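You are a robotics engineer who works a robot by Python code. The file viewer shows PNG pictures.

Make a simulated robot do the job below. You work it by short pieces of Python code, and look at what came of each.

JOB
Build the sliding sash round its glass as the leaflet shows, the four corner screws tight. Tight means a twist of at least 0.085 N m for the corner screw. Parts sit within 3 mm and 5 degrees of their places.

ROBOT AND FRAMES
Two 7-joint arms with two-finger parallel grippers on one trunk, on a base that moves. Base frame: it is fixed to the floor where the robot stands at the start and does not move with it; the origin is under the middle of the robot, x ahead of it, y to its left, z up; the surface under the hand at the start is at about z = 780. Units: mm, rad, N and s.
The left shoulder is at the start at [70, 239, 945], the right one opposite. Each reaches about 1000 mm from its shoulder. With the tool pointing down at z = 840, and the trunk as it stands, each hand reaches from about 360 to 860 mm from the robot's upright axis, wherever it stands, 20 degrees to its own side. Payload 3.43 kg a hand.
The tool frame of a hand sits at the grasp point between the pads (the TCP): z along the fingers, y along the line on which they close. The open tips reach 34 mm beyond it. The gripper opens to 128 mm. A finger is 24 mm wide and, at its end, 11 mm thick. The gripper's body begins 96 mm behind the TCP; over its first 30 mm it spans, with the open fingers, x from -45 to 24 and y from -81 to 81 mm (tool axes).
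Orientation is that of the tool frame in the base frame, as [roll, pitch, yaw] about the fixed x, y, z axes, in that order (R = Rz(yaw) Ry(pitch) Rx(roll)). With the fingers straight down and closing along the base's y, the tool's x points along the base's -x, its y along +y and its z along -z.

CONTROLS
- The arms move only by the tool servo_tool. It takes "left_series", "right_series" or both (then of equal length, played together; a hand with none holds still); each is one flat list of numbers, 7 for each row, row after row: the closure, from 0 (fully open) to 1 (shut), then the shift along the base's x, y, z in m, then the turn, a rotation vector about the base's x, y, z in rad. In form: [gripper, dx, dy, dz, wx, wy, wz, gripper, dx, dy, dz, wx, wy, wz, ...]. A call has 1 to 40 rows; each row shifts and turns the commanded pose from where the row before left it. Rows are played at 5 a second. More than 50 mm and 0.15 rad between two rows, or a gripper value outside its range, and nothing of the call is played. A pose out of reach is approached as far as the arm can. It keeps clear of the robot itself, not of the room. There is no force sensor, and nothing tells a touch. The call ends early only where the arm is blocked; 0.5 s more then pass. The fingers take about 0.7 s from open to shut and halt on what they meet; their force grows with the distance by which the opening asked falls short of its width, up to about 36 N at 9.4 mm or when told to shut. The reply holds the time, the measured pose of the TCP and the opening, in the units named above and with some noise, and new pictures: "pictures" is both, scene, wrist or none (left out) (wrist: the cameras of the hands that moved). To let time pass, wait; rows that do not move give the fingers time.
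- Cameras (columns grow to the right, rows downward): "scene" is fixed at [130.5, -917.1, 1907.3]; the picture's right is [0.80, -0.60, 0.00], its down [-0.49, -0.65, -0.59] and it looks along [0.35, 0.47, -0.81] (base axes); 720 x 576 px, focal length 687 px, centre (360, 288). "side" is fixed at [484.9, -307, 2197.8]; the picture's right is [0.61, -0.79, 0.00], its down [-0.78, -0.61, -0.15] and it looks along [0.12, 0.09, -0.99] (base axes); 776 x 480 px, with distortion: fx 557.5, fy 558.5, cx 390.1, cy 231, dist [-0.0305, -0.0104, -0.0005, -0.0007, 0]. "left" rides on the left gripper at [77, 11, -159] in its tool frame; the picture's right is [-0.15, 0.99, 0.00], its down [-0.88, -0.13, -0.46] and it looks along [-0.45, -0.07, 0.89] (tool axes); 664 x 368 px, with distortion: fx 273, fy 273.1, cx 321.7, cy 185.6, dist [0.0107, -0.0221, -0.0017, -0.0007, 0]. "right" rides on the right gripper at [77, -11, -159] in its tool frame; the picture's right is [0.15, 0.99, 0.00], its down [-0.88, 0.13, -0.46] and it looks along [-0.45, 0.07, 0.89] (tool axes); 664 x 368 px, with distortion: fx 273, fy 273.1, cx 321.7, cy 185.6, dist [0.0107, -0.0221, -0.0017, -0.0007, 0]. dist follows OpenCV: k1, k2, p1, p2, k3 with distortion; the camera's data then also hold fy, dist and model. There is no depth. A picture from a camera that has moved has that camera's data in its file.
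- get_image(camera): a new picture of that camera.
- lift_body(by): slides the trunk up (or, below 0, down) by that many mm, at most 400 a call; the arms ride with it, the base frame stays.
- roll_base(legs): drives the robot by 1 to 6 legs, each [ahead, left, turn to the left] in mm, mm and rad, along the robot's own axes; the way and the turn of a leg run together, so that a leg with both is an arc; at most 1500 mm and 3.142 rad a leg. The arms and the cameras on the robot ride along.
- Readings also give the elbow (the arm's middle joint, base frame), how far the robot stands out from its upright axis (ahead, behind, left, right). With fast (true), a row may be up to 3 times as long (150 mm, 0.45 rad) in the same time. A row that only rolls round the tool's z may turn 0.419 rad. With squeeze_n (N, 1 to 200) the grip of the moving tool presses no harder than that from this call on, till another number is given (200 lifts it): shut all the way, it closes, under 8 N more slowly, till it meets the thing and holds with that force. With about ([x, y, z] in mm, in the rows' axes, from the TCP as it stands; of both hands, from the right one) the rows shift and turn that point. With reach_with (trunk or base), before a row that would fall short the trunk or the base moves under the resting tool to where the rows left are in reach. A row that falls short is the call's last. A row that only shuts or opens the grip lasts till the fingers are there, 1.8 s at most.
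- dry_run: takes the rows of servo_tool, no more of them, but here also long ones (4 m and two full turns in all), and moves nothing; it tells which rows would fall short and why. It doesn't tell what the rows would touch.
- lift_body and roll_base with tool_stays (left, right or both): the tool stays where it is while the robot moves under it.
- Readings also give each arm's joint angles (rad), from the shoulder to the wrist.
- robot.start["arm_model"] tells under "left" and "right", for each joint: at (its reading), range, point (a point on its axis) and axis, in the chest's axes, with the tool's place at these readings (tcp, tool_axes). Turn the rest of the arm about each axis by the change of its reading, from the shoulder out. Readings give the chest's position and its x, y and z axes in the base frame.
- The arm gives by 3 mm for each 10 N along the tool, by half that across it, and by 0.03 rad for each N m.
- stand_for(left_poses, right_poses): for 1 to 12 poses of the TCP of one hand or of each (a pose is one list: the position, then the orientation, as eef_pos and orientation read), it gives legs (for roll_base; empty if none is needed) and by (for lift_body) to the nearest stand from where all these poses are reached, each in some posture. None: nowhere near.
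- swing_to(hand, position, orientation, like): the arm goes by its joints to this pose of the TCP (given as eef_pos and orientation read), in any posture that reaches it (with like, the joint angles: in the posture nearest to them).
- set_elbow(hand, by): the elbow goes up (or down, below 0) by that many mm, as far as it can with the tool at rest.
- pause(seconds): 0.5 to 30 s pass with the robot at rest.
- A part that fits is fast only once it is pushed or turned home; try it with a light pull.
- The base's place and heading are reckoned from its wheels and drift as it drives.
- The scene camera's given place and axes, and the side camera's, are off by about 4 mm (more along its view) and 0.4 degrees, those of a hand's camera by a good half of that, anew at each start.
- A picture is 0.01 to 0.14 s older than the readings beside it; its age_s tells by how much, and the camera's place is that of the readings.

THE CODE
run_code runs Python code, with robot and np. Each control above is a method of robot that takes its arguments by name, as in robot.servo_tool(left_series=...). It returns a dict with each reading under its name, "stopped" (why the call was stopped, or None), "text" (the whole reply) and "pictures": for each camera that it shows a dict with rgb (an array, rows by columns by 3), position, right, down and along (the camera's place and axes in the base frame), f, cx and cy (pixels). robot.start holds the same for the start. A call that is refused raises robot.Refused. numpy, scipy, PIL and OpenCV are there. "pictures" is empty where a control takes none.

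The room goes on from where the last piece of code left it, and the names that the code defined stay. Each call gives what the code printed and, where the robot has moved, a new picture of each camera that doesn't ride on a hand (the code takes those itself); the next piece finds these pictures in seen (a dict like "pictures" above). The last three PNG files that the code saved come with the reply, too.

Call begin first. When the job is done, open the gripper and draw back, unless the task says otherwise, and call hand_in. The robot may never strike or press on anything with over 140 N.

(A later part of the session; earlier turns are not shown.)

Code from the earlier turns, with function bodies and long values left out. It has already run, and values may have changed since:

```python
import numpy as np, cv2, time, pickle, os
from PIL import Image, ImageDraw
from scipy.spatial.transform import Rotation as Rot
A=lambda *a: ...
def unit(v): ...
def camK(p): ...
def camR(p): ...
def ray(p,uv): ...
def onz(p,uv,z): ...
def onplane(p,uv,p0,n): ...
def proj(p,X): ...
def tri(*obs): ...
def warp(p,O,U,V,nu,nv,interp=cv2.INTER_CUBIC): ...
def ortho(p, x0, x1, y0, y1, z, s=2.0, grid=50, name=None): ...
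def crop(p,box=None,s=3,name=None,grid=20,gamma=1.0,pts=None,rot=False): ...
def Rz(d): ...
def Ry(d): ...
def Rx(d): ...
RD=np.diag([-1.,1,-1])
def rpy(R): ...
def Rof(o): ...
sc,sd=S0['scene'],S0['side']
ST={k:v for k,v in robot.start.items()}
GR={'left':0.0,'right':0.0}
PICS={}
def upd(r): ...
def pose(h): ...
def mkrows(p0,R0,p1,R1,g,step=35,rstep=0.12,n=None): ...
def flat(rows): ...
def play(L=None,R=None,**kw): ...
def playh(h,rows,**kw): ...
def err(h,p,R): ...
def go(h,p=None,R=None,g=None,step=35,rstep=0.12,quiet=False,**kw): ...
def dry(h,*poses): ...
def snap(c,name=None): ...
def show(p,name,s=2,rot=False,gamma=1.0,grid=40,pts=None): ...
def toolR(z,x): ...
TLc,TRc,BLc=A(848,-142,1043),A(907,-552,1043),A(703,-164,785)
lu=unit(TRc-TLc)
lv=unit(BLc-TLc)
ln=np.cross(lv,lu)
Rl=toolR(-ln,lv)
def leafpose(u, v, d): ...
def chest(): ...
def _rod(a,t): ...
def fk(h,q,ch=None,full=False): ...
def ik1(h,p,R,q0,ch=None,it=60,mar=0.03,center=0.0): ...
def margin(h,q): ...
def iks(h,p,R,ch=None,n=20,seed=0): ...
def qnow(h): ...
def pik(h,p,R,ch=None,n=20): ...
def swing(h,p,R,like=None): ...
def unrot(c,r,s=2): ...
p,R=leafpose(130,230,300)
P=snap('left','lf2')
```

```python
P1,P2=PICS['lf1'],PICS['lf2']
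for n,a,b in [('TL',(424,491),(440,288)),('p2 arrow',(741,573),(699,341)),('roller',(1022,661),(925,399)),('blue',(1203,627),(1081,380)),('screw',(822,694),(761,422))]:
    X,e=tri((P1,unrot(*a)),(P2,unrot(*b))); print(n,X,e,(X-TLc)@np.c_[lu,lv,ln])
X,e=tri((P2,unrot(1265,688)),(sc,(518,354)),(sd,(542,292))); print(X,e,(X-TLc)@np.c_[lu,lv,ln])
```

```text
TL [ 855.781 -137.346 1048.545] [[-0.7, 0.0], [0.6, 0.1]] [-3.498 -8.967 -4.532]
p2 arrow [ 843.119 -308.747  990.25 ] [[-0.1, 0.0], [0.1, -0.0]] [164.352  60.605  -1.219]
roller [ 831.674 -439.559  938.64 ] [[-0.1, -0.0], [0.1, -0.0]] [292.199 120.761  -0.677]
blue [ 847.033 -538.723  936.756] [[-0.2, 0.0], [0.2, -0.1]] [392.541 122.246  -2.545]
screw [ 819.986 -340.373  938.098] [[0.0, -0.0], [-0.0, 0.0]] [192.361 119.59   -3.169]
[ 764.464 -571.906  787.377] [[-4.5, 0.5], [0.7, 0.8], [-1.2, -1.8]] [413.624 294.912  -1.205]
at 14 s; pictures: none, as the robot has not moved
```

```python
TLc=TLc-ln*2
def leafimg(P,u0,u1,v0,v1,s=4,name=None):
    im=warp(P,TLc+lu*u0+lv*v0,lu/s,lv/s,int((u1-u0)*s),int((v1-v0)*s),cv2.INTER_LANCZOS4)
    I=Image.fromarray(im)
    if name: I.save(name)
    return I
p,R=leafpose(110,185,225); go('left',p,R)
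P=snap('left','lf3'); leafimg(P,0,310,100,215,5,'a.png')
p,R=leafpose(110,100,225); go('left',p,R)
P=snap('left','lf4'); leafimg(P,0,310,20,130,5,'b.png')
p,R=leafpose(110,260,225); go('left',p,R)
P=snap('left','lf5'); leafimg(P,0,310,185,300,5,'c.png')
```

```text
left at [ 757.1 -275.7  980.8] err [ 0.3 -2.  -0. ] [-0.2 -0.  -0.1] open 127.8
left at [ 798.9 -272.4 1056.4] err [ 0.   1.  -1.7] [ 0.5  0.  -0.1] open 127.8
left at [ 722.3 -282.9  914.7] err [-1.5 -0.4  0.9] [0.  0.2 0.4] open 127.8
at 19 s; pictures: scene, side, a.png, b.png, c.png
```

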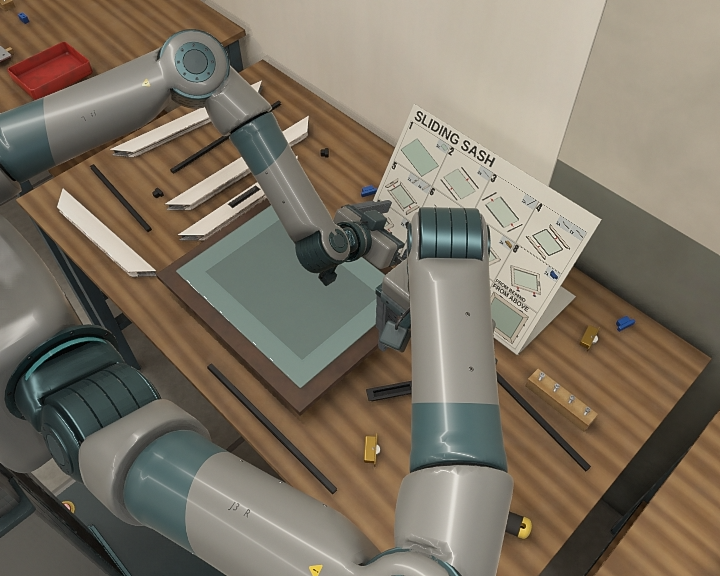

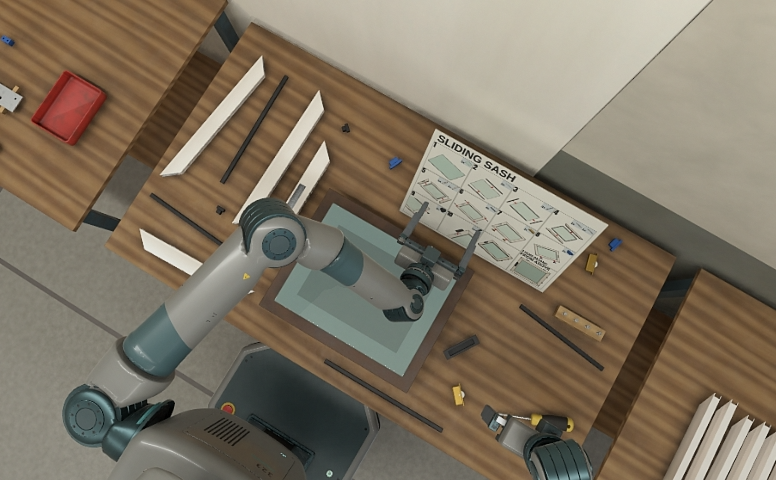

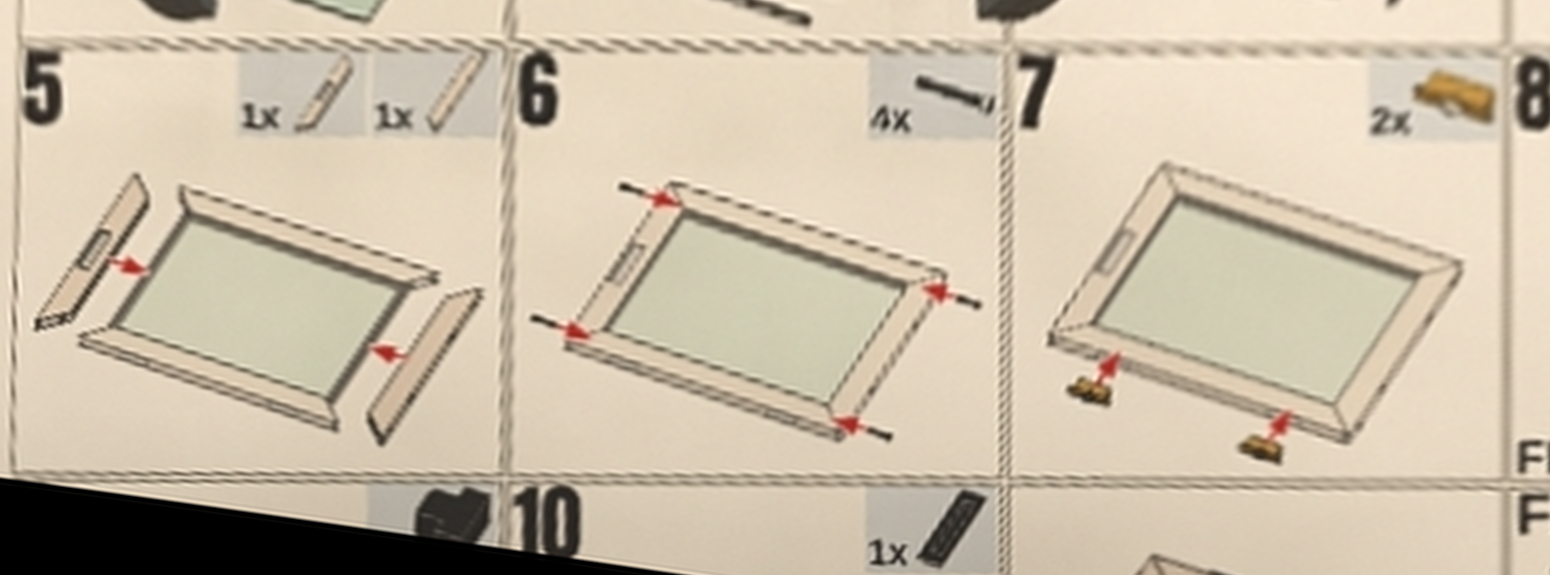

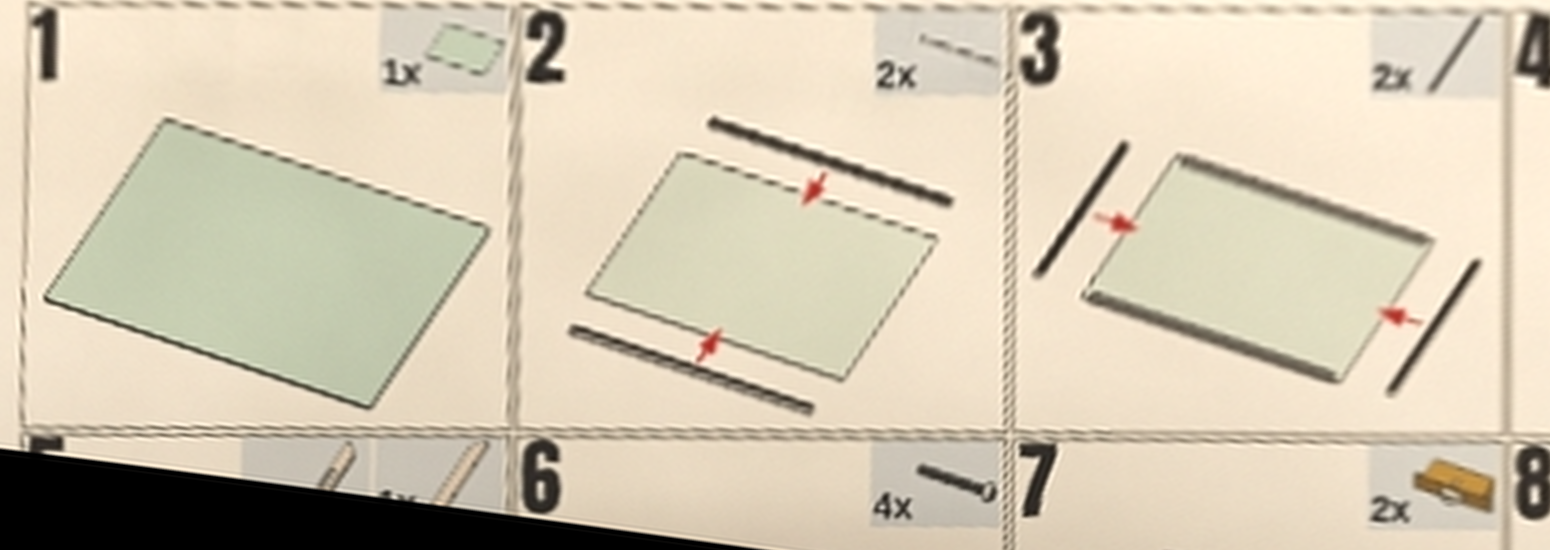

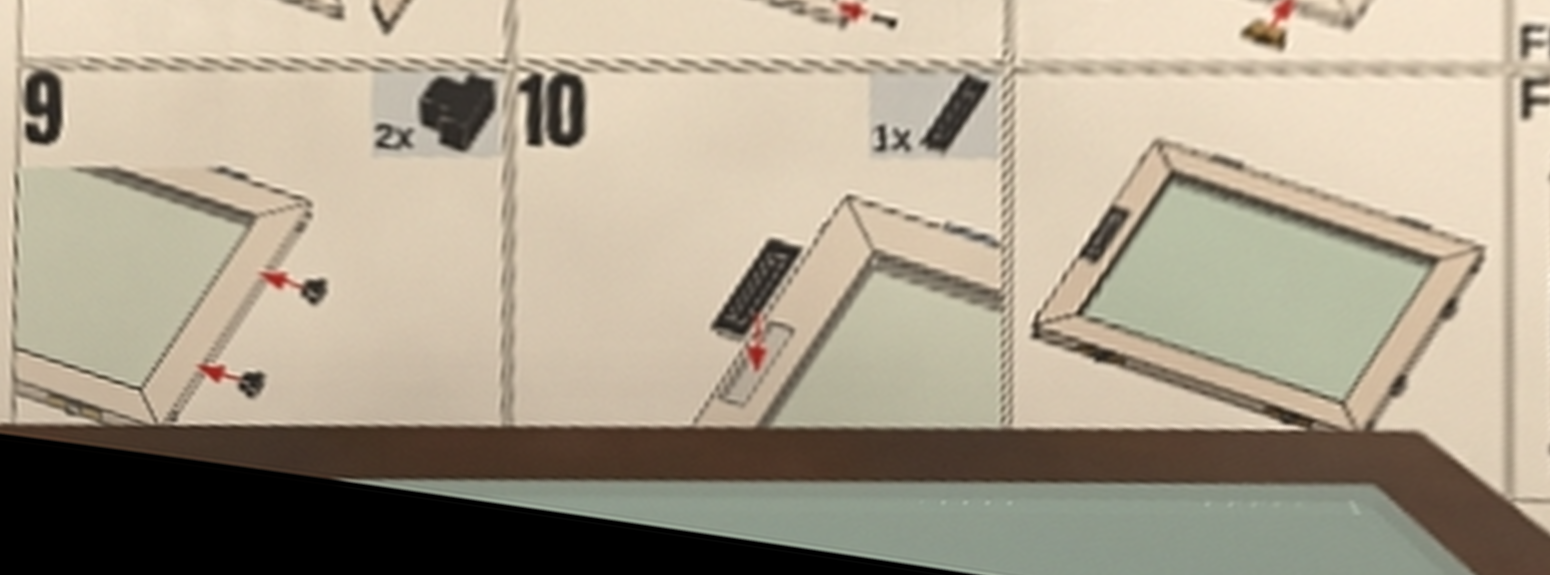

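```python
def leafpose2(u,v,d,yaw):
    R=Rot.from_rotvec(-lv*np.radians(yaw)).as_matrix()@Rl
    cam=TLc+lu*u+lv*v+ln*d
    return cam-R@A(77,11,-159),R
go('left',*leafpose(110,200,250))
for nm,v,box,fn in [('lf6',95,(300,415,20,120),'a.png'),('lf7',180,(300,415,105,205),'b.png'),('lf8',240,(200,415,190,300),'c.png')]:
    p,R=leafpose2(260,v,238,-16)
    tips=[(p+R@A(0,s*70,34)-TLc)@ln for s in (-1,1)]; print(np.round(tips),R[:,2])
    r=dry('left',(p,R))
    if 'every row' in r['text']:
        go('left',p,R); P=snap('left',nm); leafimg(P,*box,7,fn)
```

```text
left at [ 730.  -281.4  978.4] err [-1.4 -0.5  1.7] [-0.4 -0.3 -0.1] open 127.8
[75. 36.] [ 0.867 -0.154 -0.474]
2 rows: every row is in reach
left at [ 806.7 -466.5 1070.6] err [ 3.2  1.3 -0.5] [ 0.3 -0.1 -0.1] open 127.8
[75. 36.] [ 0.867 -0.154 -0.474]
1 rows: every row is in reach
left at [ 767.9 -471.7  995.9] err [0.5 0.2 0.3] [-0.1  0.3 -0.1] open 127.8
[75. 36.] [ 0.867 -0.154 -0.474]
1 rows: every row is in reach
left at [ 742.1 -477.4  944. ] err [-3.   1.5  0.1] [ 0.3 -0.1  0.1] open 127.8
at 24 s; pictures: scene, side, a.png, b.png, c.png
```

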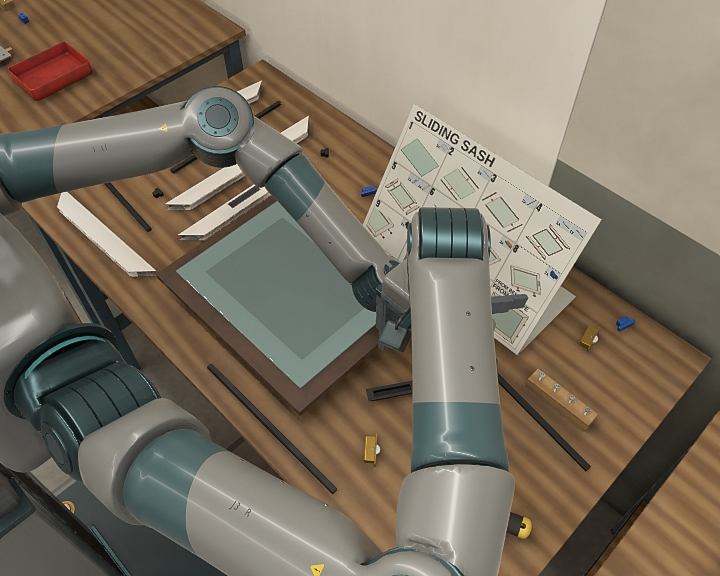

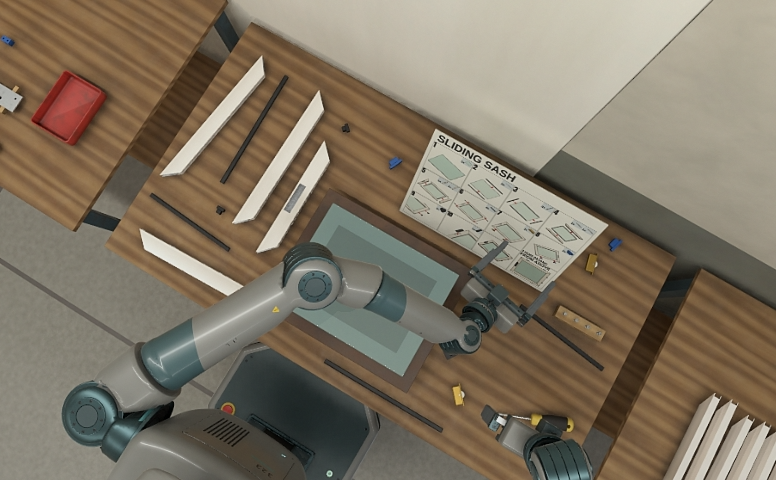

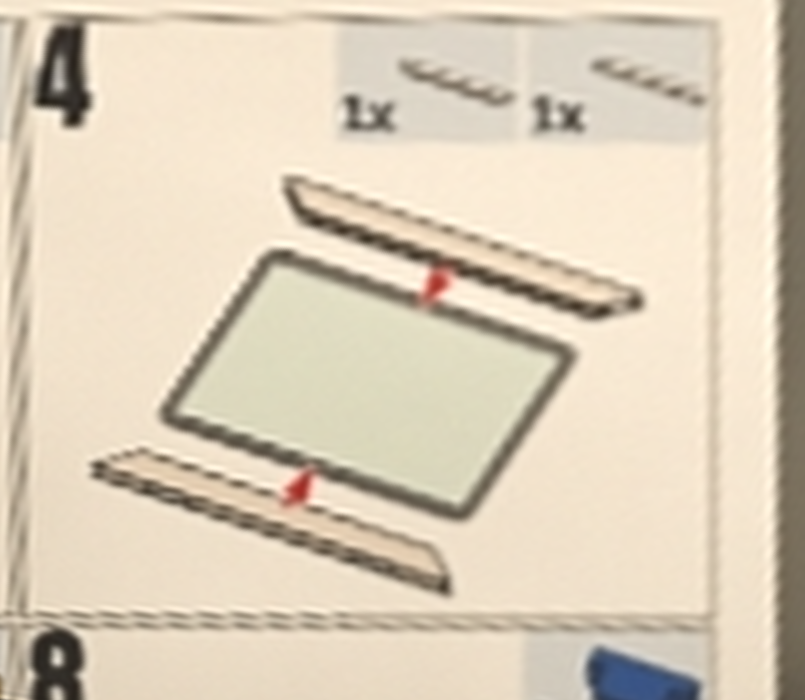

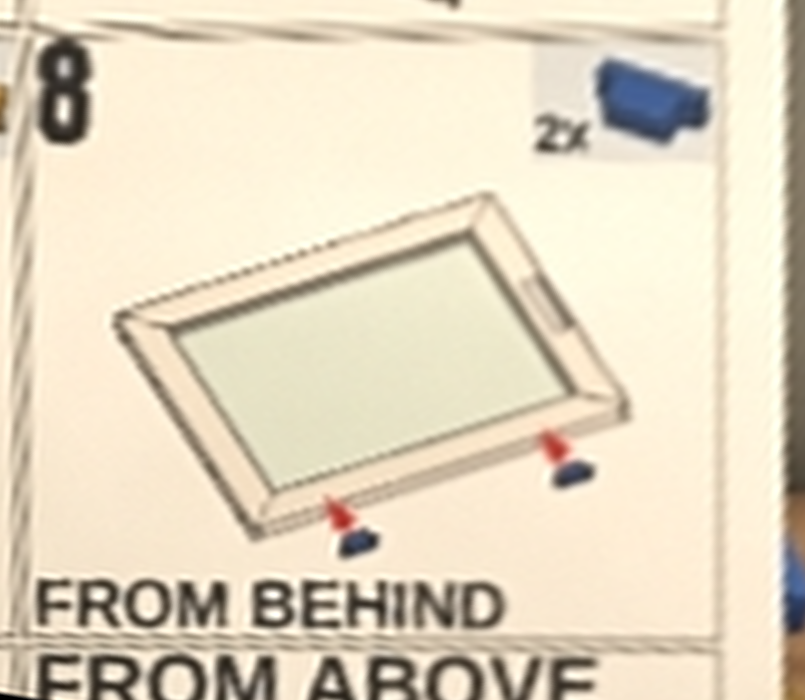

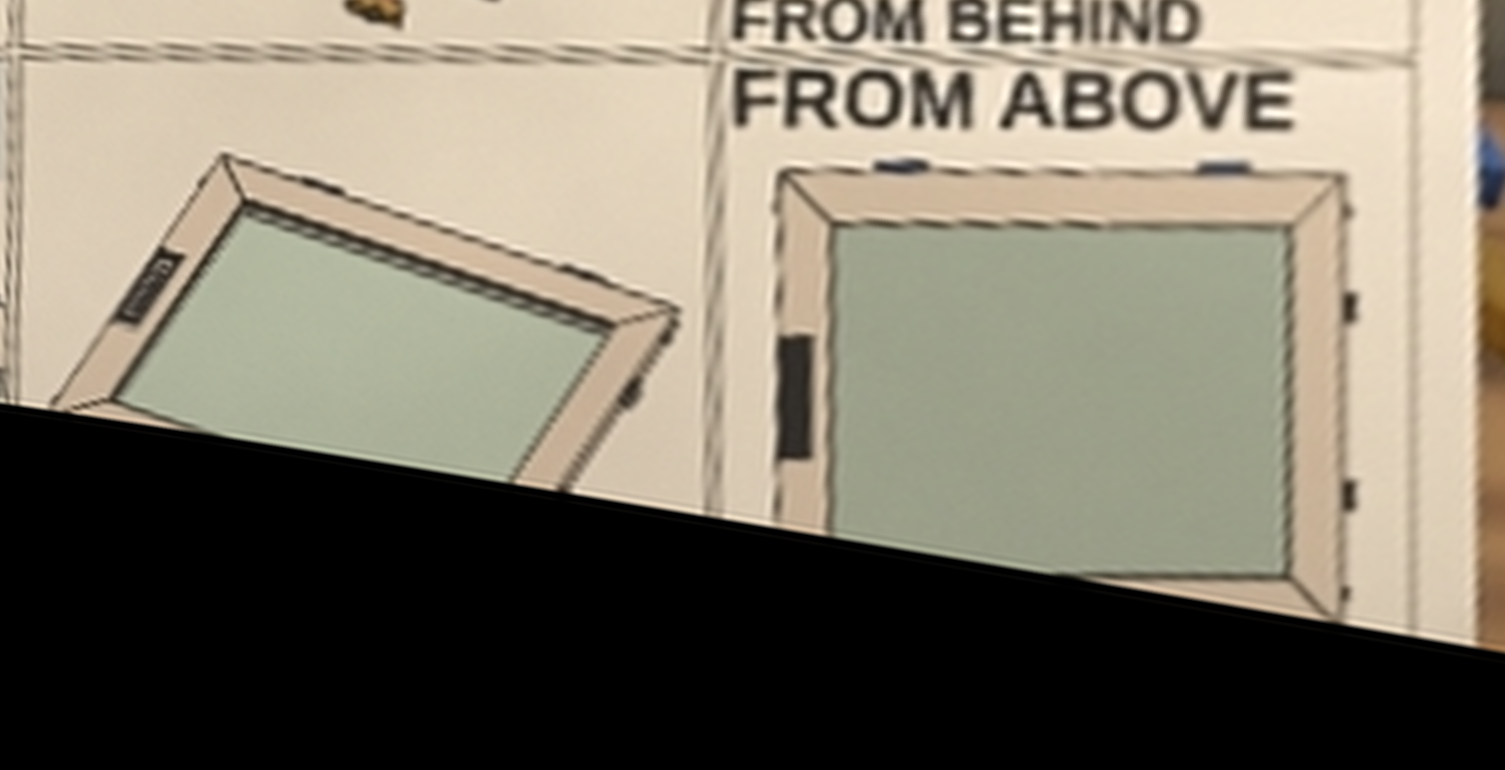

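```python
go('left',*leafpose(150,150,330))
TH=7.5
RT=Rz(TH)
go('left',A(520,-220,1060),RT@RD)
ps=[];os_=[]
for i in range(8):
    r=robot.get_image(camera='left'); 
    if i==0: print(r.keys())
    ps.append(r['pictures']['left']['position']); os_.append(r['pictures']['left']['along'])
print(np.array(ps)); print(np.array(os_).std(0))
for i in range(5):
    r=play(L=[[0,0,0,0,0,0,0]]); print(r['left_eef_pos'],r['left_orientation'],r['t'])
P=snap('left','g1'); show(P,'a.png',rot=True)
```

```text
left at [ 686.7 -325.7 1063.6] err [ 3.2 -2.  -0.5] [-0.3 -0.2  0.1] open 127.8
left at [ 521.8 -222.  1061.1] err [-1.8  2.  -1.1] [-0.1  0.3  0. ] open 127.8
dict_keys(['stopped', 'text', 'taken', 'pictures'])
[[ 444.  -218.9 1221. ]
 [ 444.  -218.9 1221. ]
 [ 444.  -218.9 1221. ]
 [ 444.  -218.9 1221. ]
 [ 444.  -218.9 1221. ]
 [ 444.  -218.9 1221. ]
 [ 444.  -218.9 1221. ]
 [ 444.  -218.9 1221. ]]
[0. 0. 0.]
[523.4, -221.2, 1060.0] [3.14, 0.005, -3.011] 29.0
[523.3, -221.2, 1060.0] [3.14, 0.005, -3.011] 29.3
[523.3, -221.2, 1060.0] [3.14, 0.005, -3.009] 29.6
[523.4, -221.2, 1060.0] [3.14, 0.005, -3.009] 29.9
[523.3, -221.2, 1060.0] [3.14, 0.005, -3.011] 30.2
at 30 s; pictures: scene, side, a.png
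```

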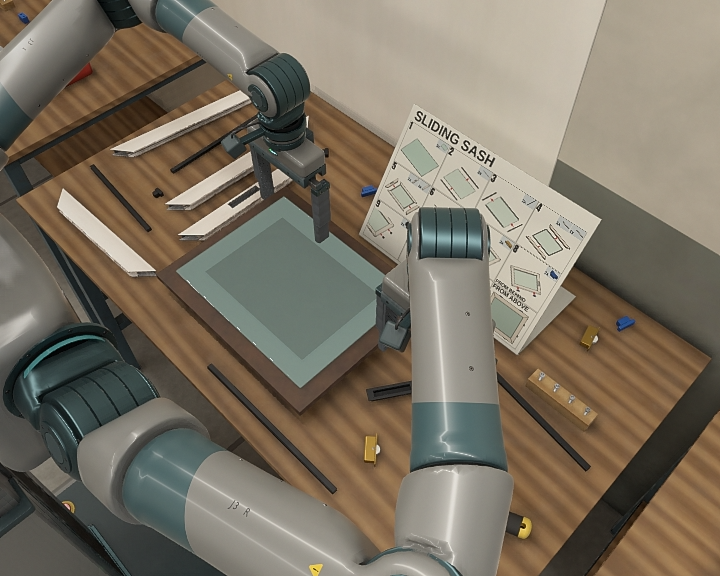

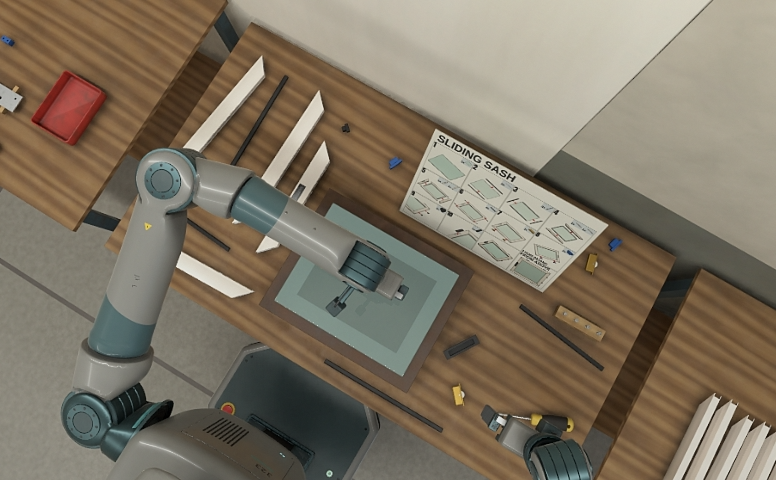

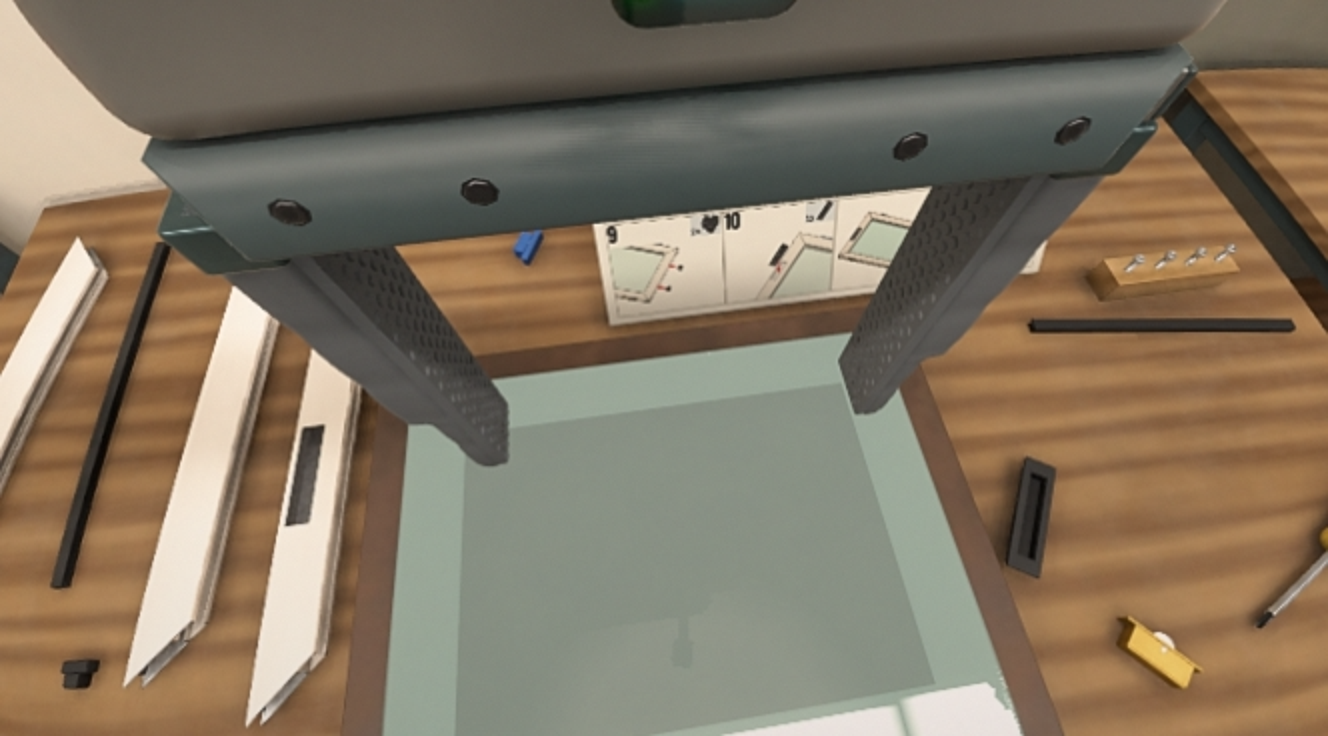

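```python
lib4 = r'''
def settle(t=0.5): return upd(robot.pause(seconds=t))
def go(h,p=None,R=None,g=None,step=35,rstep=0.12,quiet=False,fix=0,tol=0.3,**kw):
    p0,R0=pose(h)
    if p is None: p=p0
    if R is None: R=R0
    if g is None: g=GR[h]
    p=np.array(p,float)
    r=playh(h,mkrows(p0,R0,p,R,g,step,rstep),**kw); txt=r['text']
    bad=r.get('stopped') or 'short by' in txt or 'out of reach' in txt
    if bad: print([l for l in txt.split('\n') if 'short' in l or 'reach' in l or 'block' in l])
    settle()
    for i in range(0 if bad else fix):
        e,w=err(h,p,R)
        if np.linalg.norm(e)<tol and np.linalg.norm(w)<0.12: break
        p0,R0=pose(h); playh(h,mkrows(p0,R0,p,R,g,step,rstep)); settle()
    e,w=err(h,p,R)
    if not quiet or np.linalg.norm(e)>3: print(h,'at',pose(h)[0],'err',e.round(1),w.round(1),'open',ST[h+'_opening'])
    if bad: raise RuntimeError('move fell short')
    return r
DC={'left':np.zeros(6),'right':np.zeros(6)}
def corr(p,d):
    q=dict(p); raw=p.get('raw') or (np.array(p['position'],float),camR(p))
    q['raw']=raw; pos,Rc=raw
    u,_,vt=np.linalg.svd(Rc); Rc=u@vt
    q['position']=pos+Rc.T@d[:3]
    Rn=Rot.from_rotvec(d[3:]).as_matrix().T@Rc
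    q['right'],q['down'],q['along']=Rn
    return q
def snap(c,name=None,n=1):
    p=robot.get_image(camera=c)['pictures'][c]; p=dict(p)
    if n>1:
        acc=p['rgb'].astype(float)
        for i in range(n-1): acc+=robot.get_image(camera=c)['pictures'][c]['rgb']
        p['rgb']=(acc/n+.5).astype(np.uint8)
    p['cam']=c
    p['tcps']={h:pose(h) for h in GR}
    if c in GR: p['tcp']=pose(c); p=corr(p,DC[c])
    if name: PICS[name]=p
    return p
CAMT={'left':A(77,11,-159),'right':A(77,-11,-159)}
def tilt(yaw,pitch=0):
    # yaw: heading (deg) of the camera's look; pitch: fingers lean from straight down toward that heading
    return Rz(yaw)@Ry(-pitch)@RD
'''
open('lib4.py','w').write(lib4); exec(lib4)
settle()
print(tilt(0,30))
go('left',A(480,130,900),tilt(7.5)); P=snap('left','s1'); show(P,'a.png',rot=True)
go('left',A(360,150,900),tilt(7.5)); P=snap('left','s2'); show(P,'b.png',rot=True)
go('left',A(760,150,900),tilt(7.5)); P=snap('left','s3'); show(P,'c.png',rot=True)
```

```text
[[-0.866  0.     0.5  ]
 [ 0.     1.     0.   ]
 [-0.5    0.    -0.866]]
left at [479.4 132.3 900. ] err [ 0.6 -2.3  0. ] [ 0.1 -0.1 -0.2] open 127.8
left at [358.2 148.9 898.3] err [1.8 1.1 1.7] [ 0.1 -0.1 -0.2] open 127.8
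left at [761.5 150.9 899.9] err [-1.5 -0.9  0.1] [-0.1  0.2  0. ] open 127.8
at 39 s; pictures: scene, side, a.png, b.png, c.png
```

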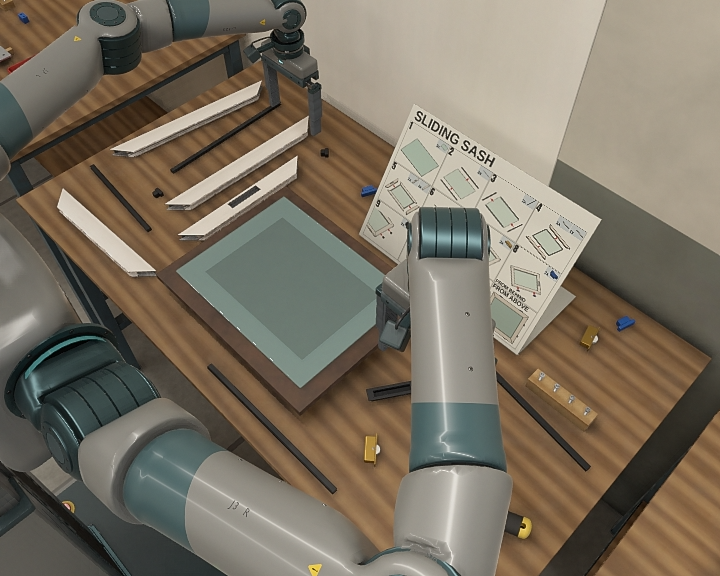

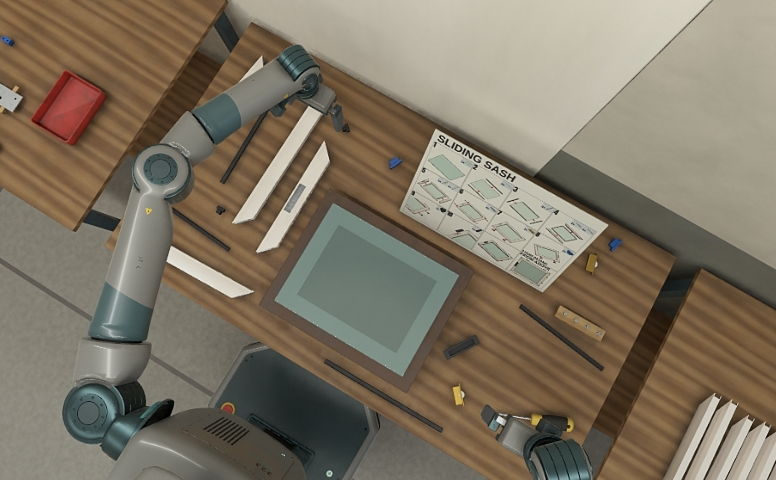

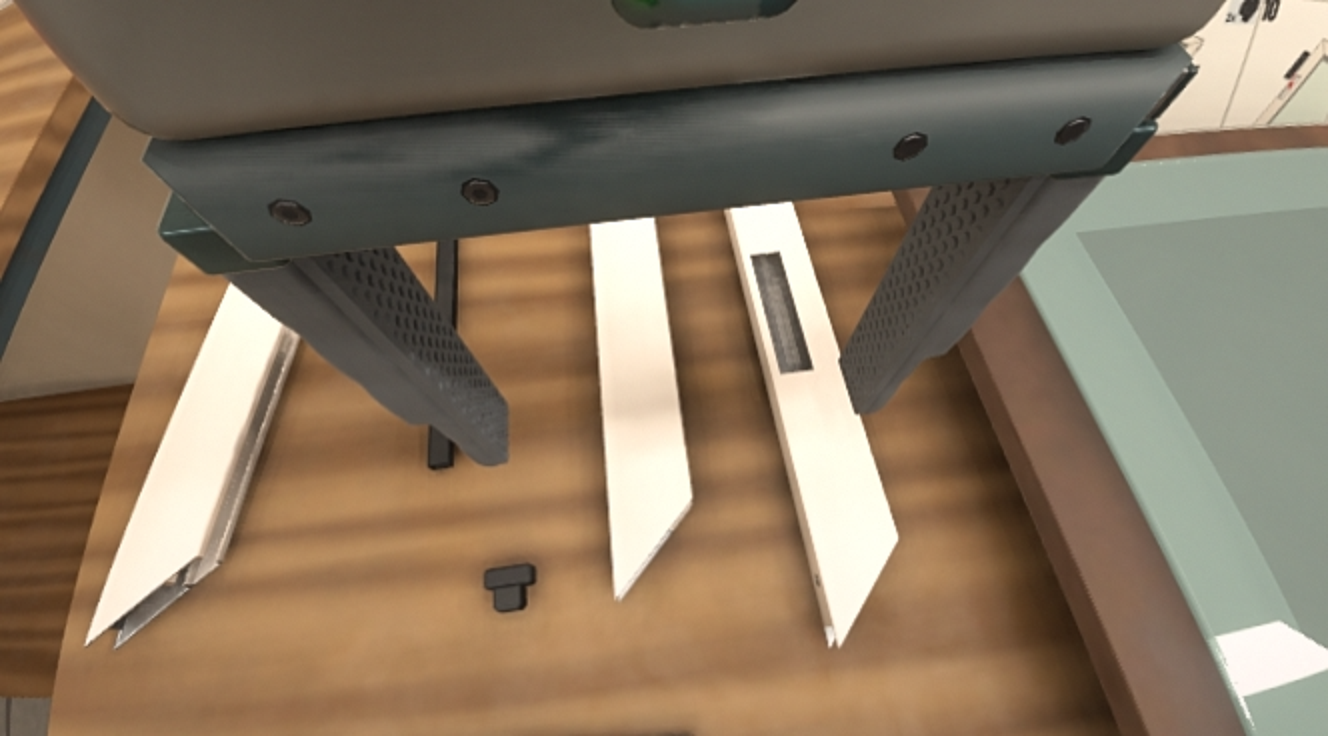

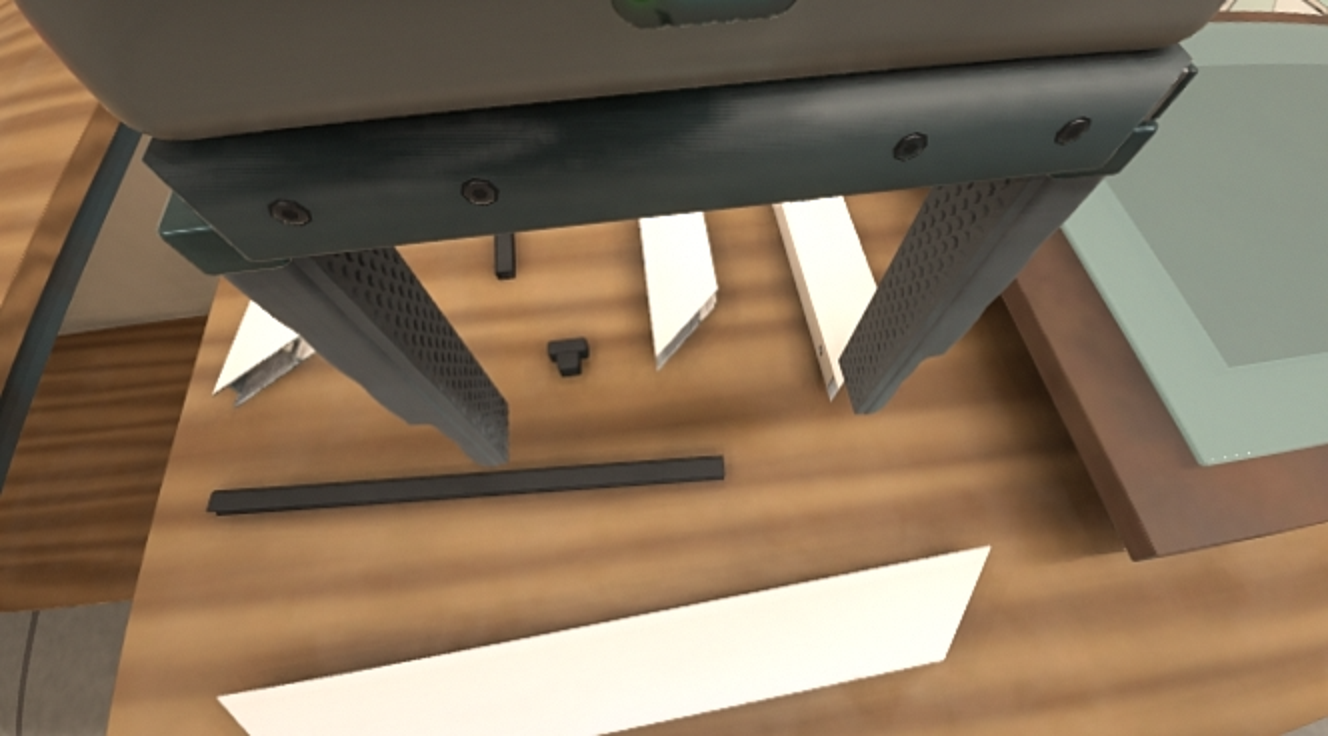

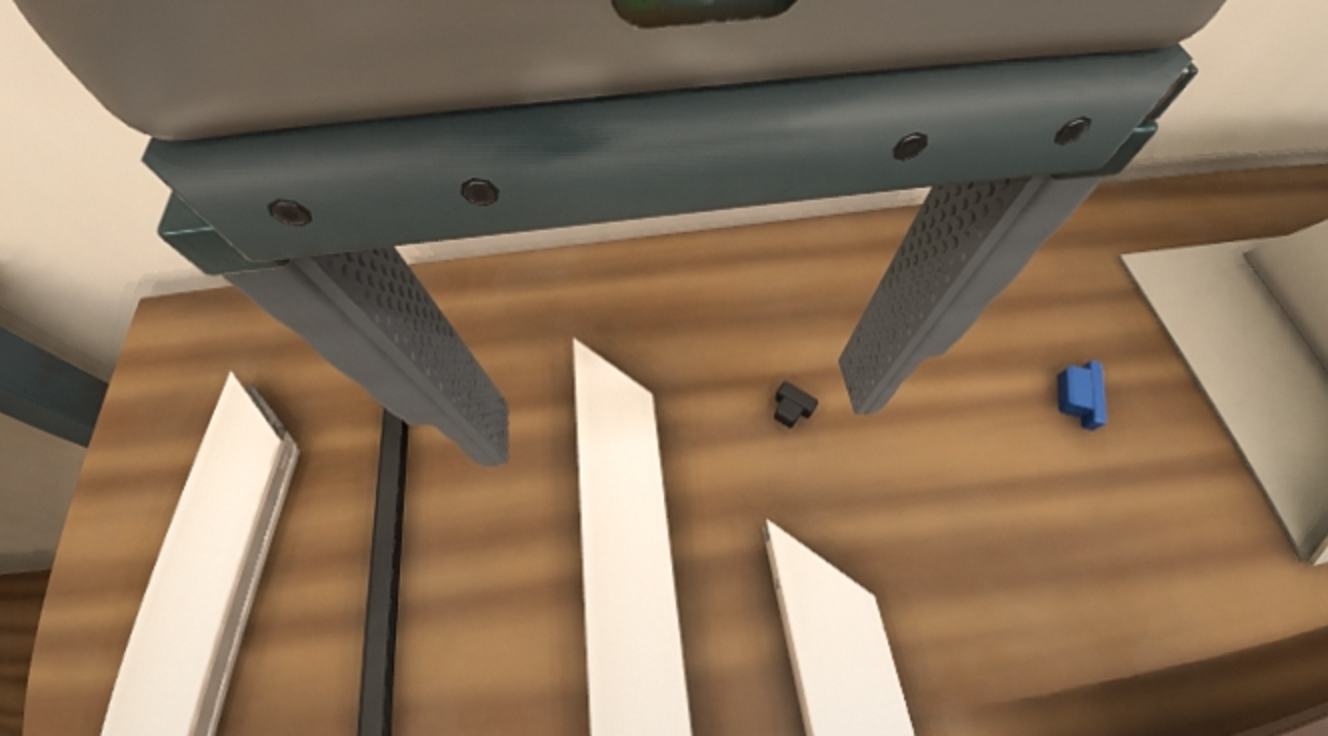

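```python
def campose(h,cam,R): return np.array(cam,float)-R@CAMT[h],R
go('left',A(520,130,980),tilt(7.5))
p,R=campose('left',A(440,250,870),tilt(-82.5,65)); print(p)
dry('left',(p+A(0,0,110),R),(p,R))
pik('left',p,R)
print(qnow('left'))
```

```text
left at [519.3 128.2 981.6] err [ 0.7  1.8 -1.6] [-0.3 -0.   0.1] open 127.8
[452.151  73.431 872.589]
6 rows: left hand would fall short: row 3, 4, 5, 6 (row 3: joint 7 at its end (1 is at the shoulder); short by 11.0 mm and 0.227 rad; another posture of the arm reaches the last pose; with reach_with the robot looks for a place from which the rows are in reach)
   [ 0.99  1.24 -1.46  1.81 -0.57  0.86  1.44] mar 0.7 elbow [ 137.  406. 1105.]
   [ 0.61  1.19 -0.96  1.81 -0.77  0.97  1.61] mar 0.7 elbow [ 116.  396. 1055.]
   [ 0.33  1.05 -0.51  1.81 -0.99  1.15  1.78] mar 0.7 elbow [ 97. 369. 989.]
   [ 0.21  0.89 -0.24  1.81  1.99 -1.34 -1.25] mar 0.67 elbow [ 92. 332. 932.]
   [ 0.45  1.13 -0.73  1.81  2.26 -1.05 -1.45] mar 0.6 elbow [ 105.  386. 1025.]
   [ 1.73  0.03  2.47  1.82  1.42  1.78 -0.13] mar 0.09 elbow [ 462.   83. 1240.]
[ 1.806  0.948 -1.827  1.941 -1.47   1.464 -2.166]
at 43 s; pictures: scene, side
```

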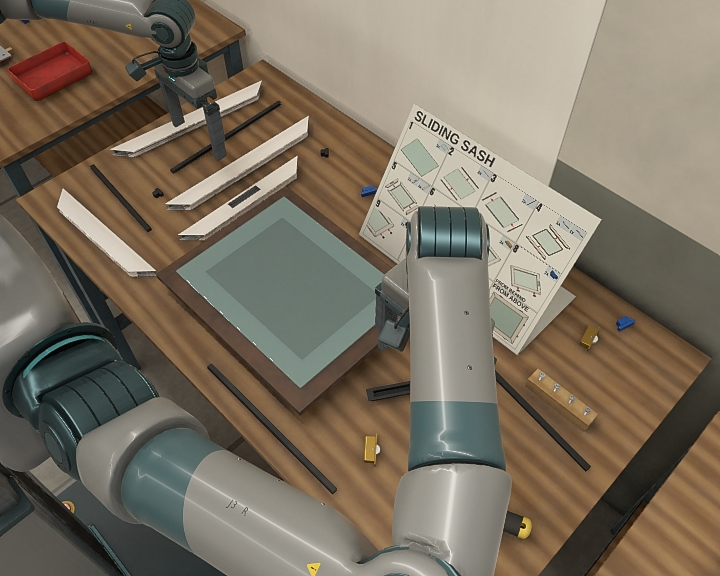

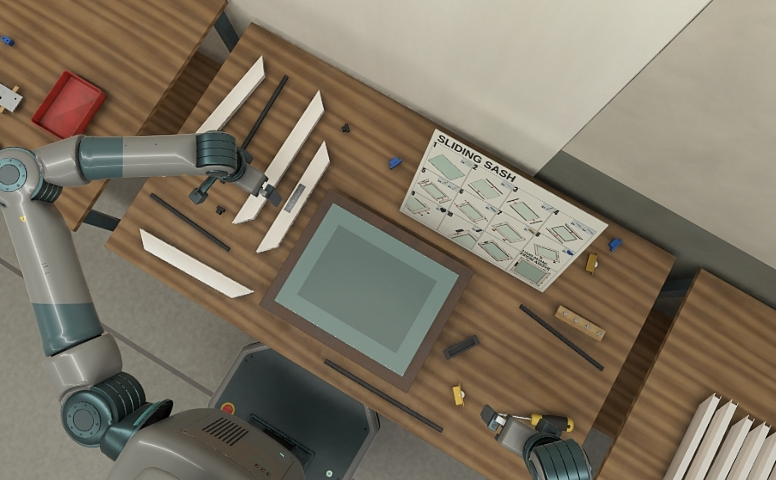

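```python
go('left',A(480,100,1100),tilt(7.5))
p,R=campose('left',A(440,250,870),tilt(-82.5,65))
swing('left',p+A(0,0,200),R,like=[1.3,1.1,-1.5,1.9,2.4,-0.9,-1.6])
settle()
go('left',p,R)
P=snap('left','st1'); show(P,'a.png',rot=True)
```

```text
left at [ 479.3  100.  1102.2] err [ 0.7  0.  -2.2] [ 0.2 -0.2  0. ] open 127.8
left swung [ 452.1   72.2 1073.3] [ 0.1  1.2 -0.7] [-0.  -0.3  0. ] [ 1.34  1.35 -1.36  1.99  2.56 -1.01 -1.25] [111.1, 420.6, 1169.9]
left at [451.8  76.4 872.5] err [ 0.4 -3.   0.1] [0.1 0.4 0.1] open 127.8
at 55 s; pictures: scene, side, a.png
```

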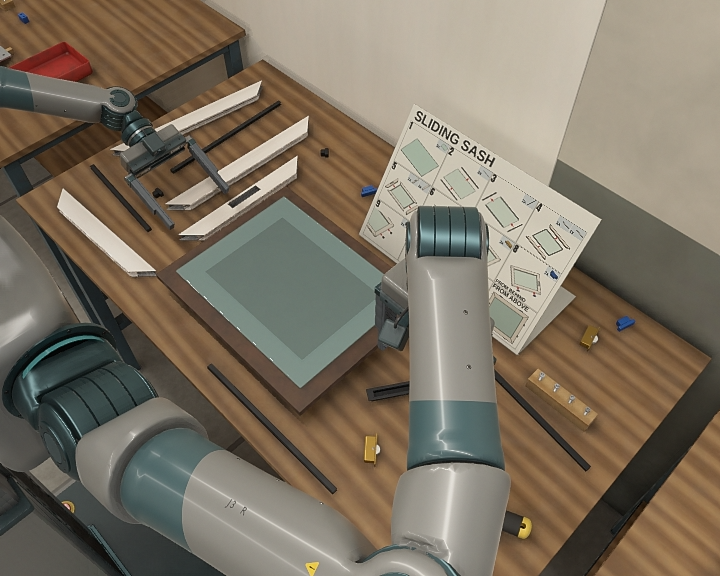

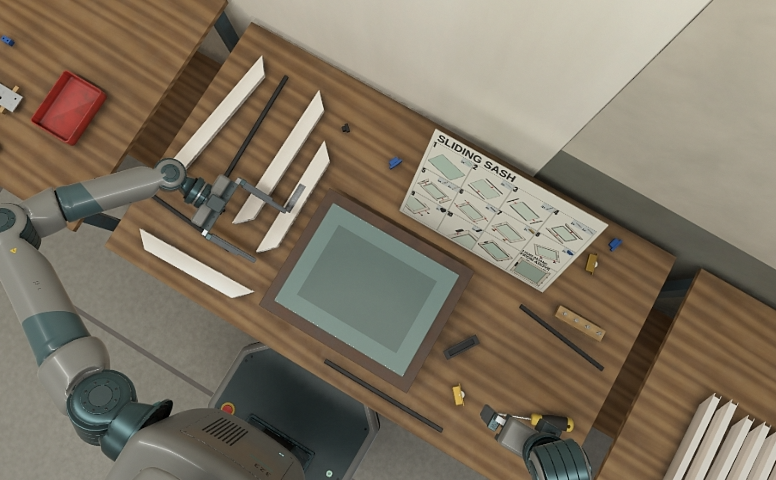

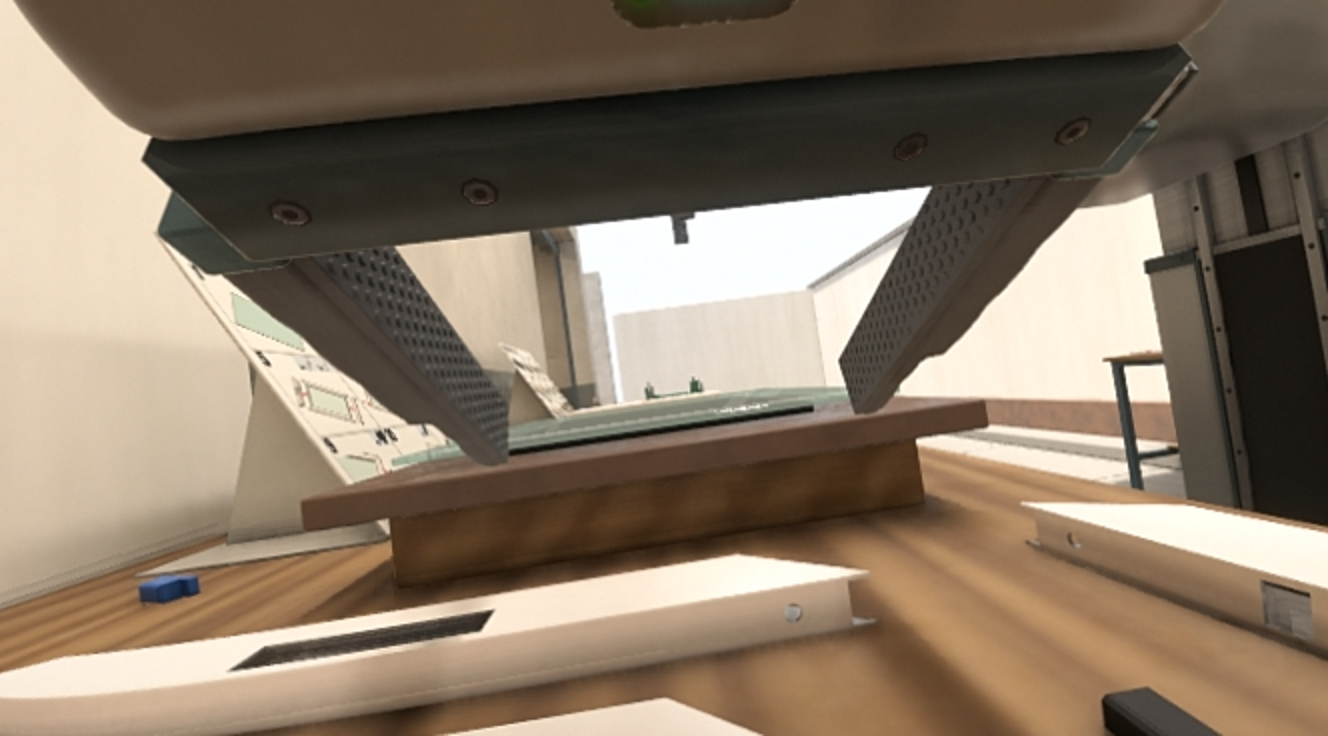

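```python
go('left',pose('left')[0]+A(0,0,130))
views=[(A(470,-60,960),tilt(-82.5,35)),(A(490,-200,1000),tilt(-82.5,0)),(A(490,-120,930),tilt(-82.5,0)),(A(450,-150,1000),tilt(-130,10)),
       (A(440,-130,960),tilt(-40,25)),(A(440,-230,980),tilt(7.5,20)),(A(400,-230,930),tilt(7.5,0)),(A(560,-220,930),tilt(7.5,0)),(A(480,-260,1020),tilt(55,0)),(A(490,-280,980),tilt(97.5,0))]
dry('left',*views[:5])
for i,(p,R) in enumerate(views):
    go('left',p,R); snap('left',f'cl{i}')
def sheet(names,fn,cols=2,rot=True):
    ims=[PICS[n]['rgb'][::-1,::-1] if rot else PICS[n]['rgb'] for n in names]
    while len(ims)%cols: ims.append(np.zeros_like(ims[0]))
    Image.fromarray(np.vstack([np.hstack(ims[i:i+cols]) for i in range(0,len(ims),cols)])).save(fn)
sheet([f'cl{i}' for i in range(10)],'a.png',2)
```

```text
left at [ 451.3   76.3 1000.2] err [0.5 0.1 2.3] [0.1 0.  0. ] open 127.8
12 rows: every row is in reach
left at [469.3 -61.4 962.3] err [ 0.7  1.4 -2.3] [ 0.  -0.1 -0.1] open 127.8
left at [ 491.3 -201.8  998.3] err [-1.3  1.8  1.7] [-0.  -0.2  0.3] open 127.8
left at [ 489.7 -118.3  932. ] err [ 0.3 -1.7 -2. ] [-0.4 -0.1 -0.3] open 127.8
left at [ 450.1 -149.6 1000.3] err [-0.1 -0.4 -0.3] [ 0.3 -0.3 -0. ] open 127.8
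left at [ 439.4 -131.4  960. ] err [0.6 1.4 0. ] [-0.2 -0.3 -0. ] open 127.8
left at [ 442.7 -230.   978.2] err [-2.7  0.   1.8] [-0.5 -0.1  0. ] open 127.8
left at [ 396.6 -229.3  931.1] err [ 3.4 -0.7 -1.1] [0.1 0.2 0.1] open 127.8
left at [ 561.8 -218.6  929.3] err [-1.8 -1.4  0.7] [ 0.3  0.  -0.4] open 127.8
left at [ 478.4 -260.  1020.1] err [ 1.6  0.  -0.1] [-0.2 -0.1 -0. ] open 127.8
left at [ 490.  -283.2  980.9] err [ 0.   3.2 -0.9] [ 0.3 -0.1  0.1] open 127.8
at 84 s; pictures: scene, side, a.png
```

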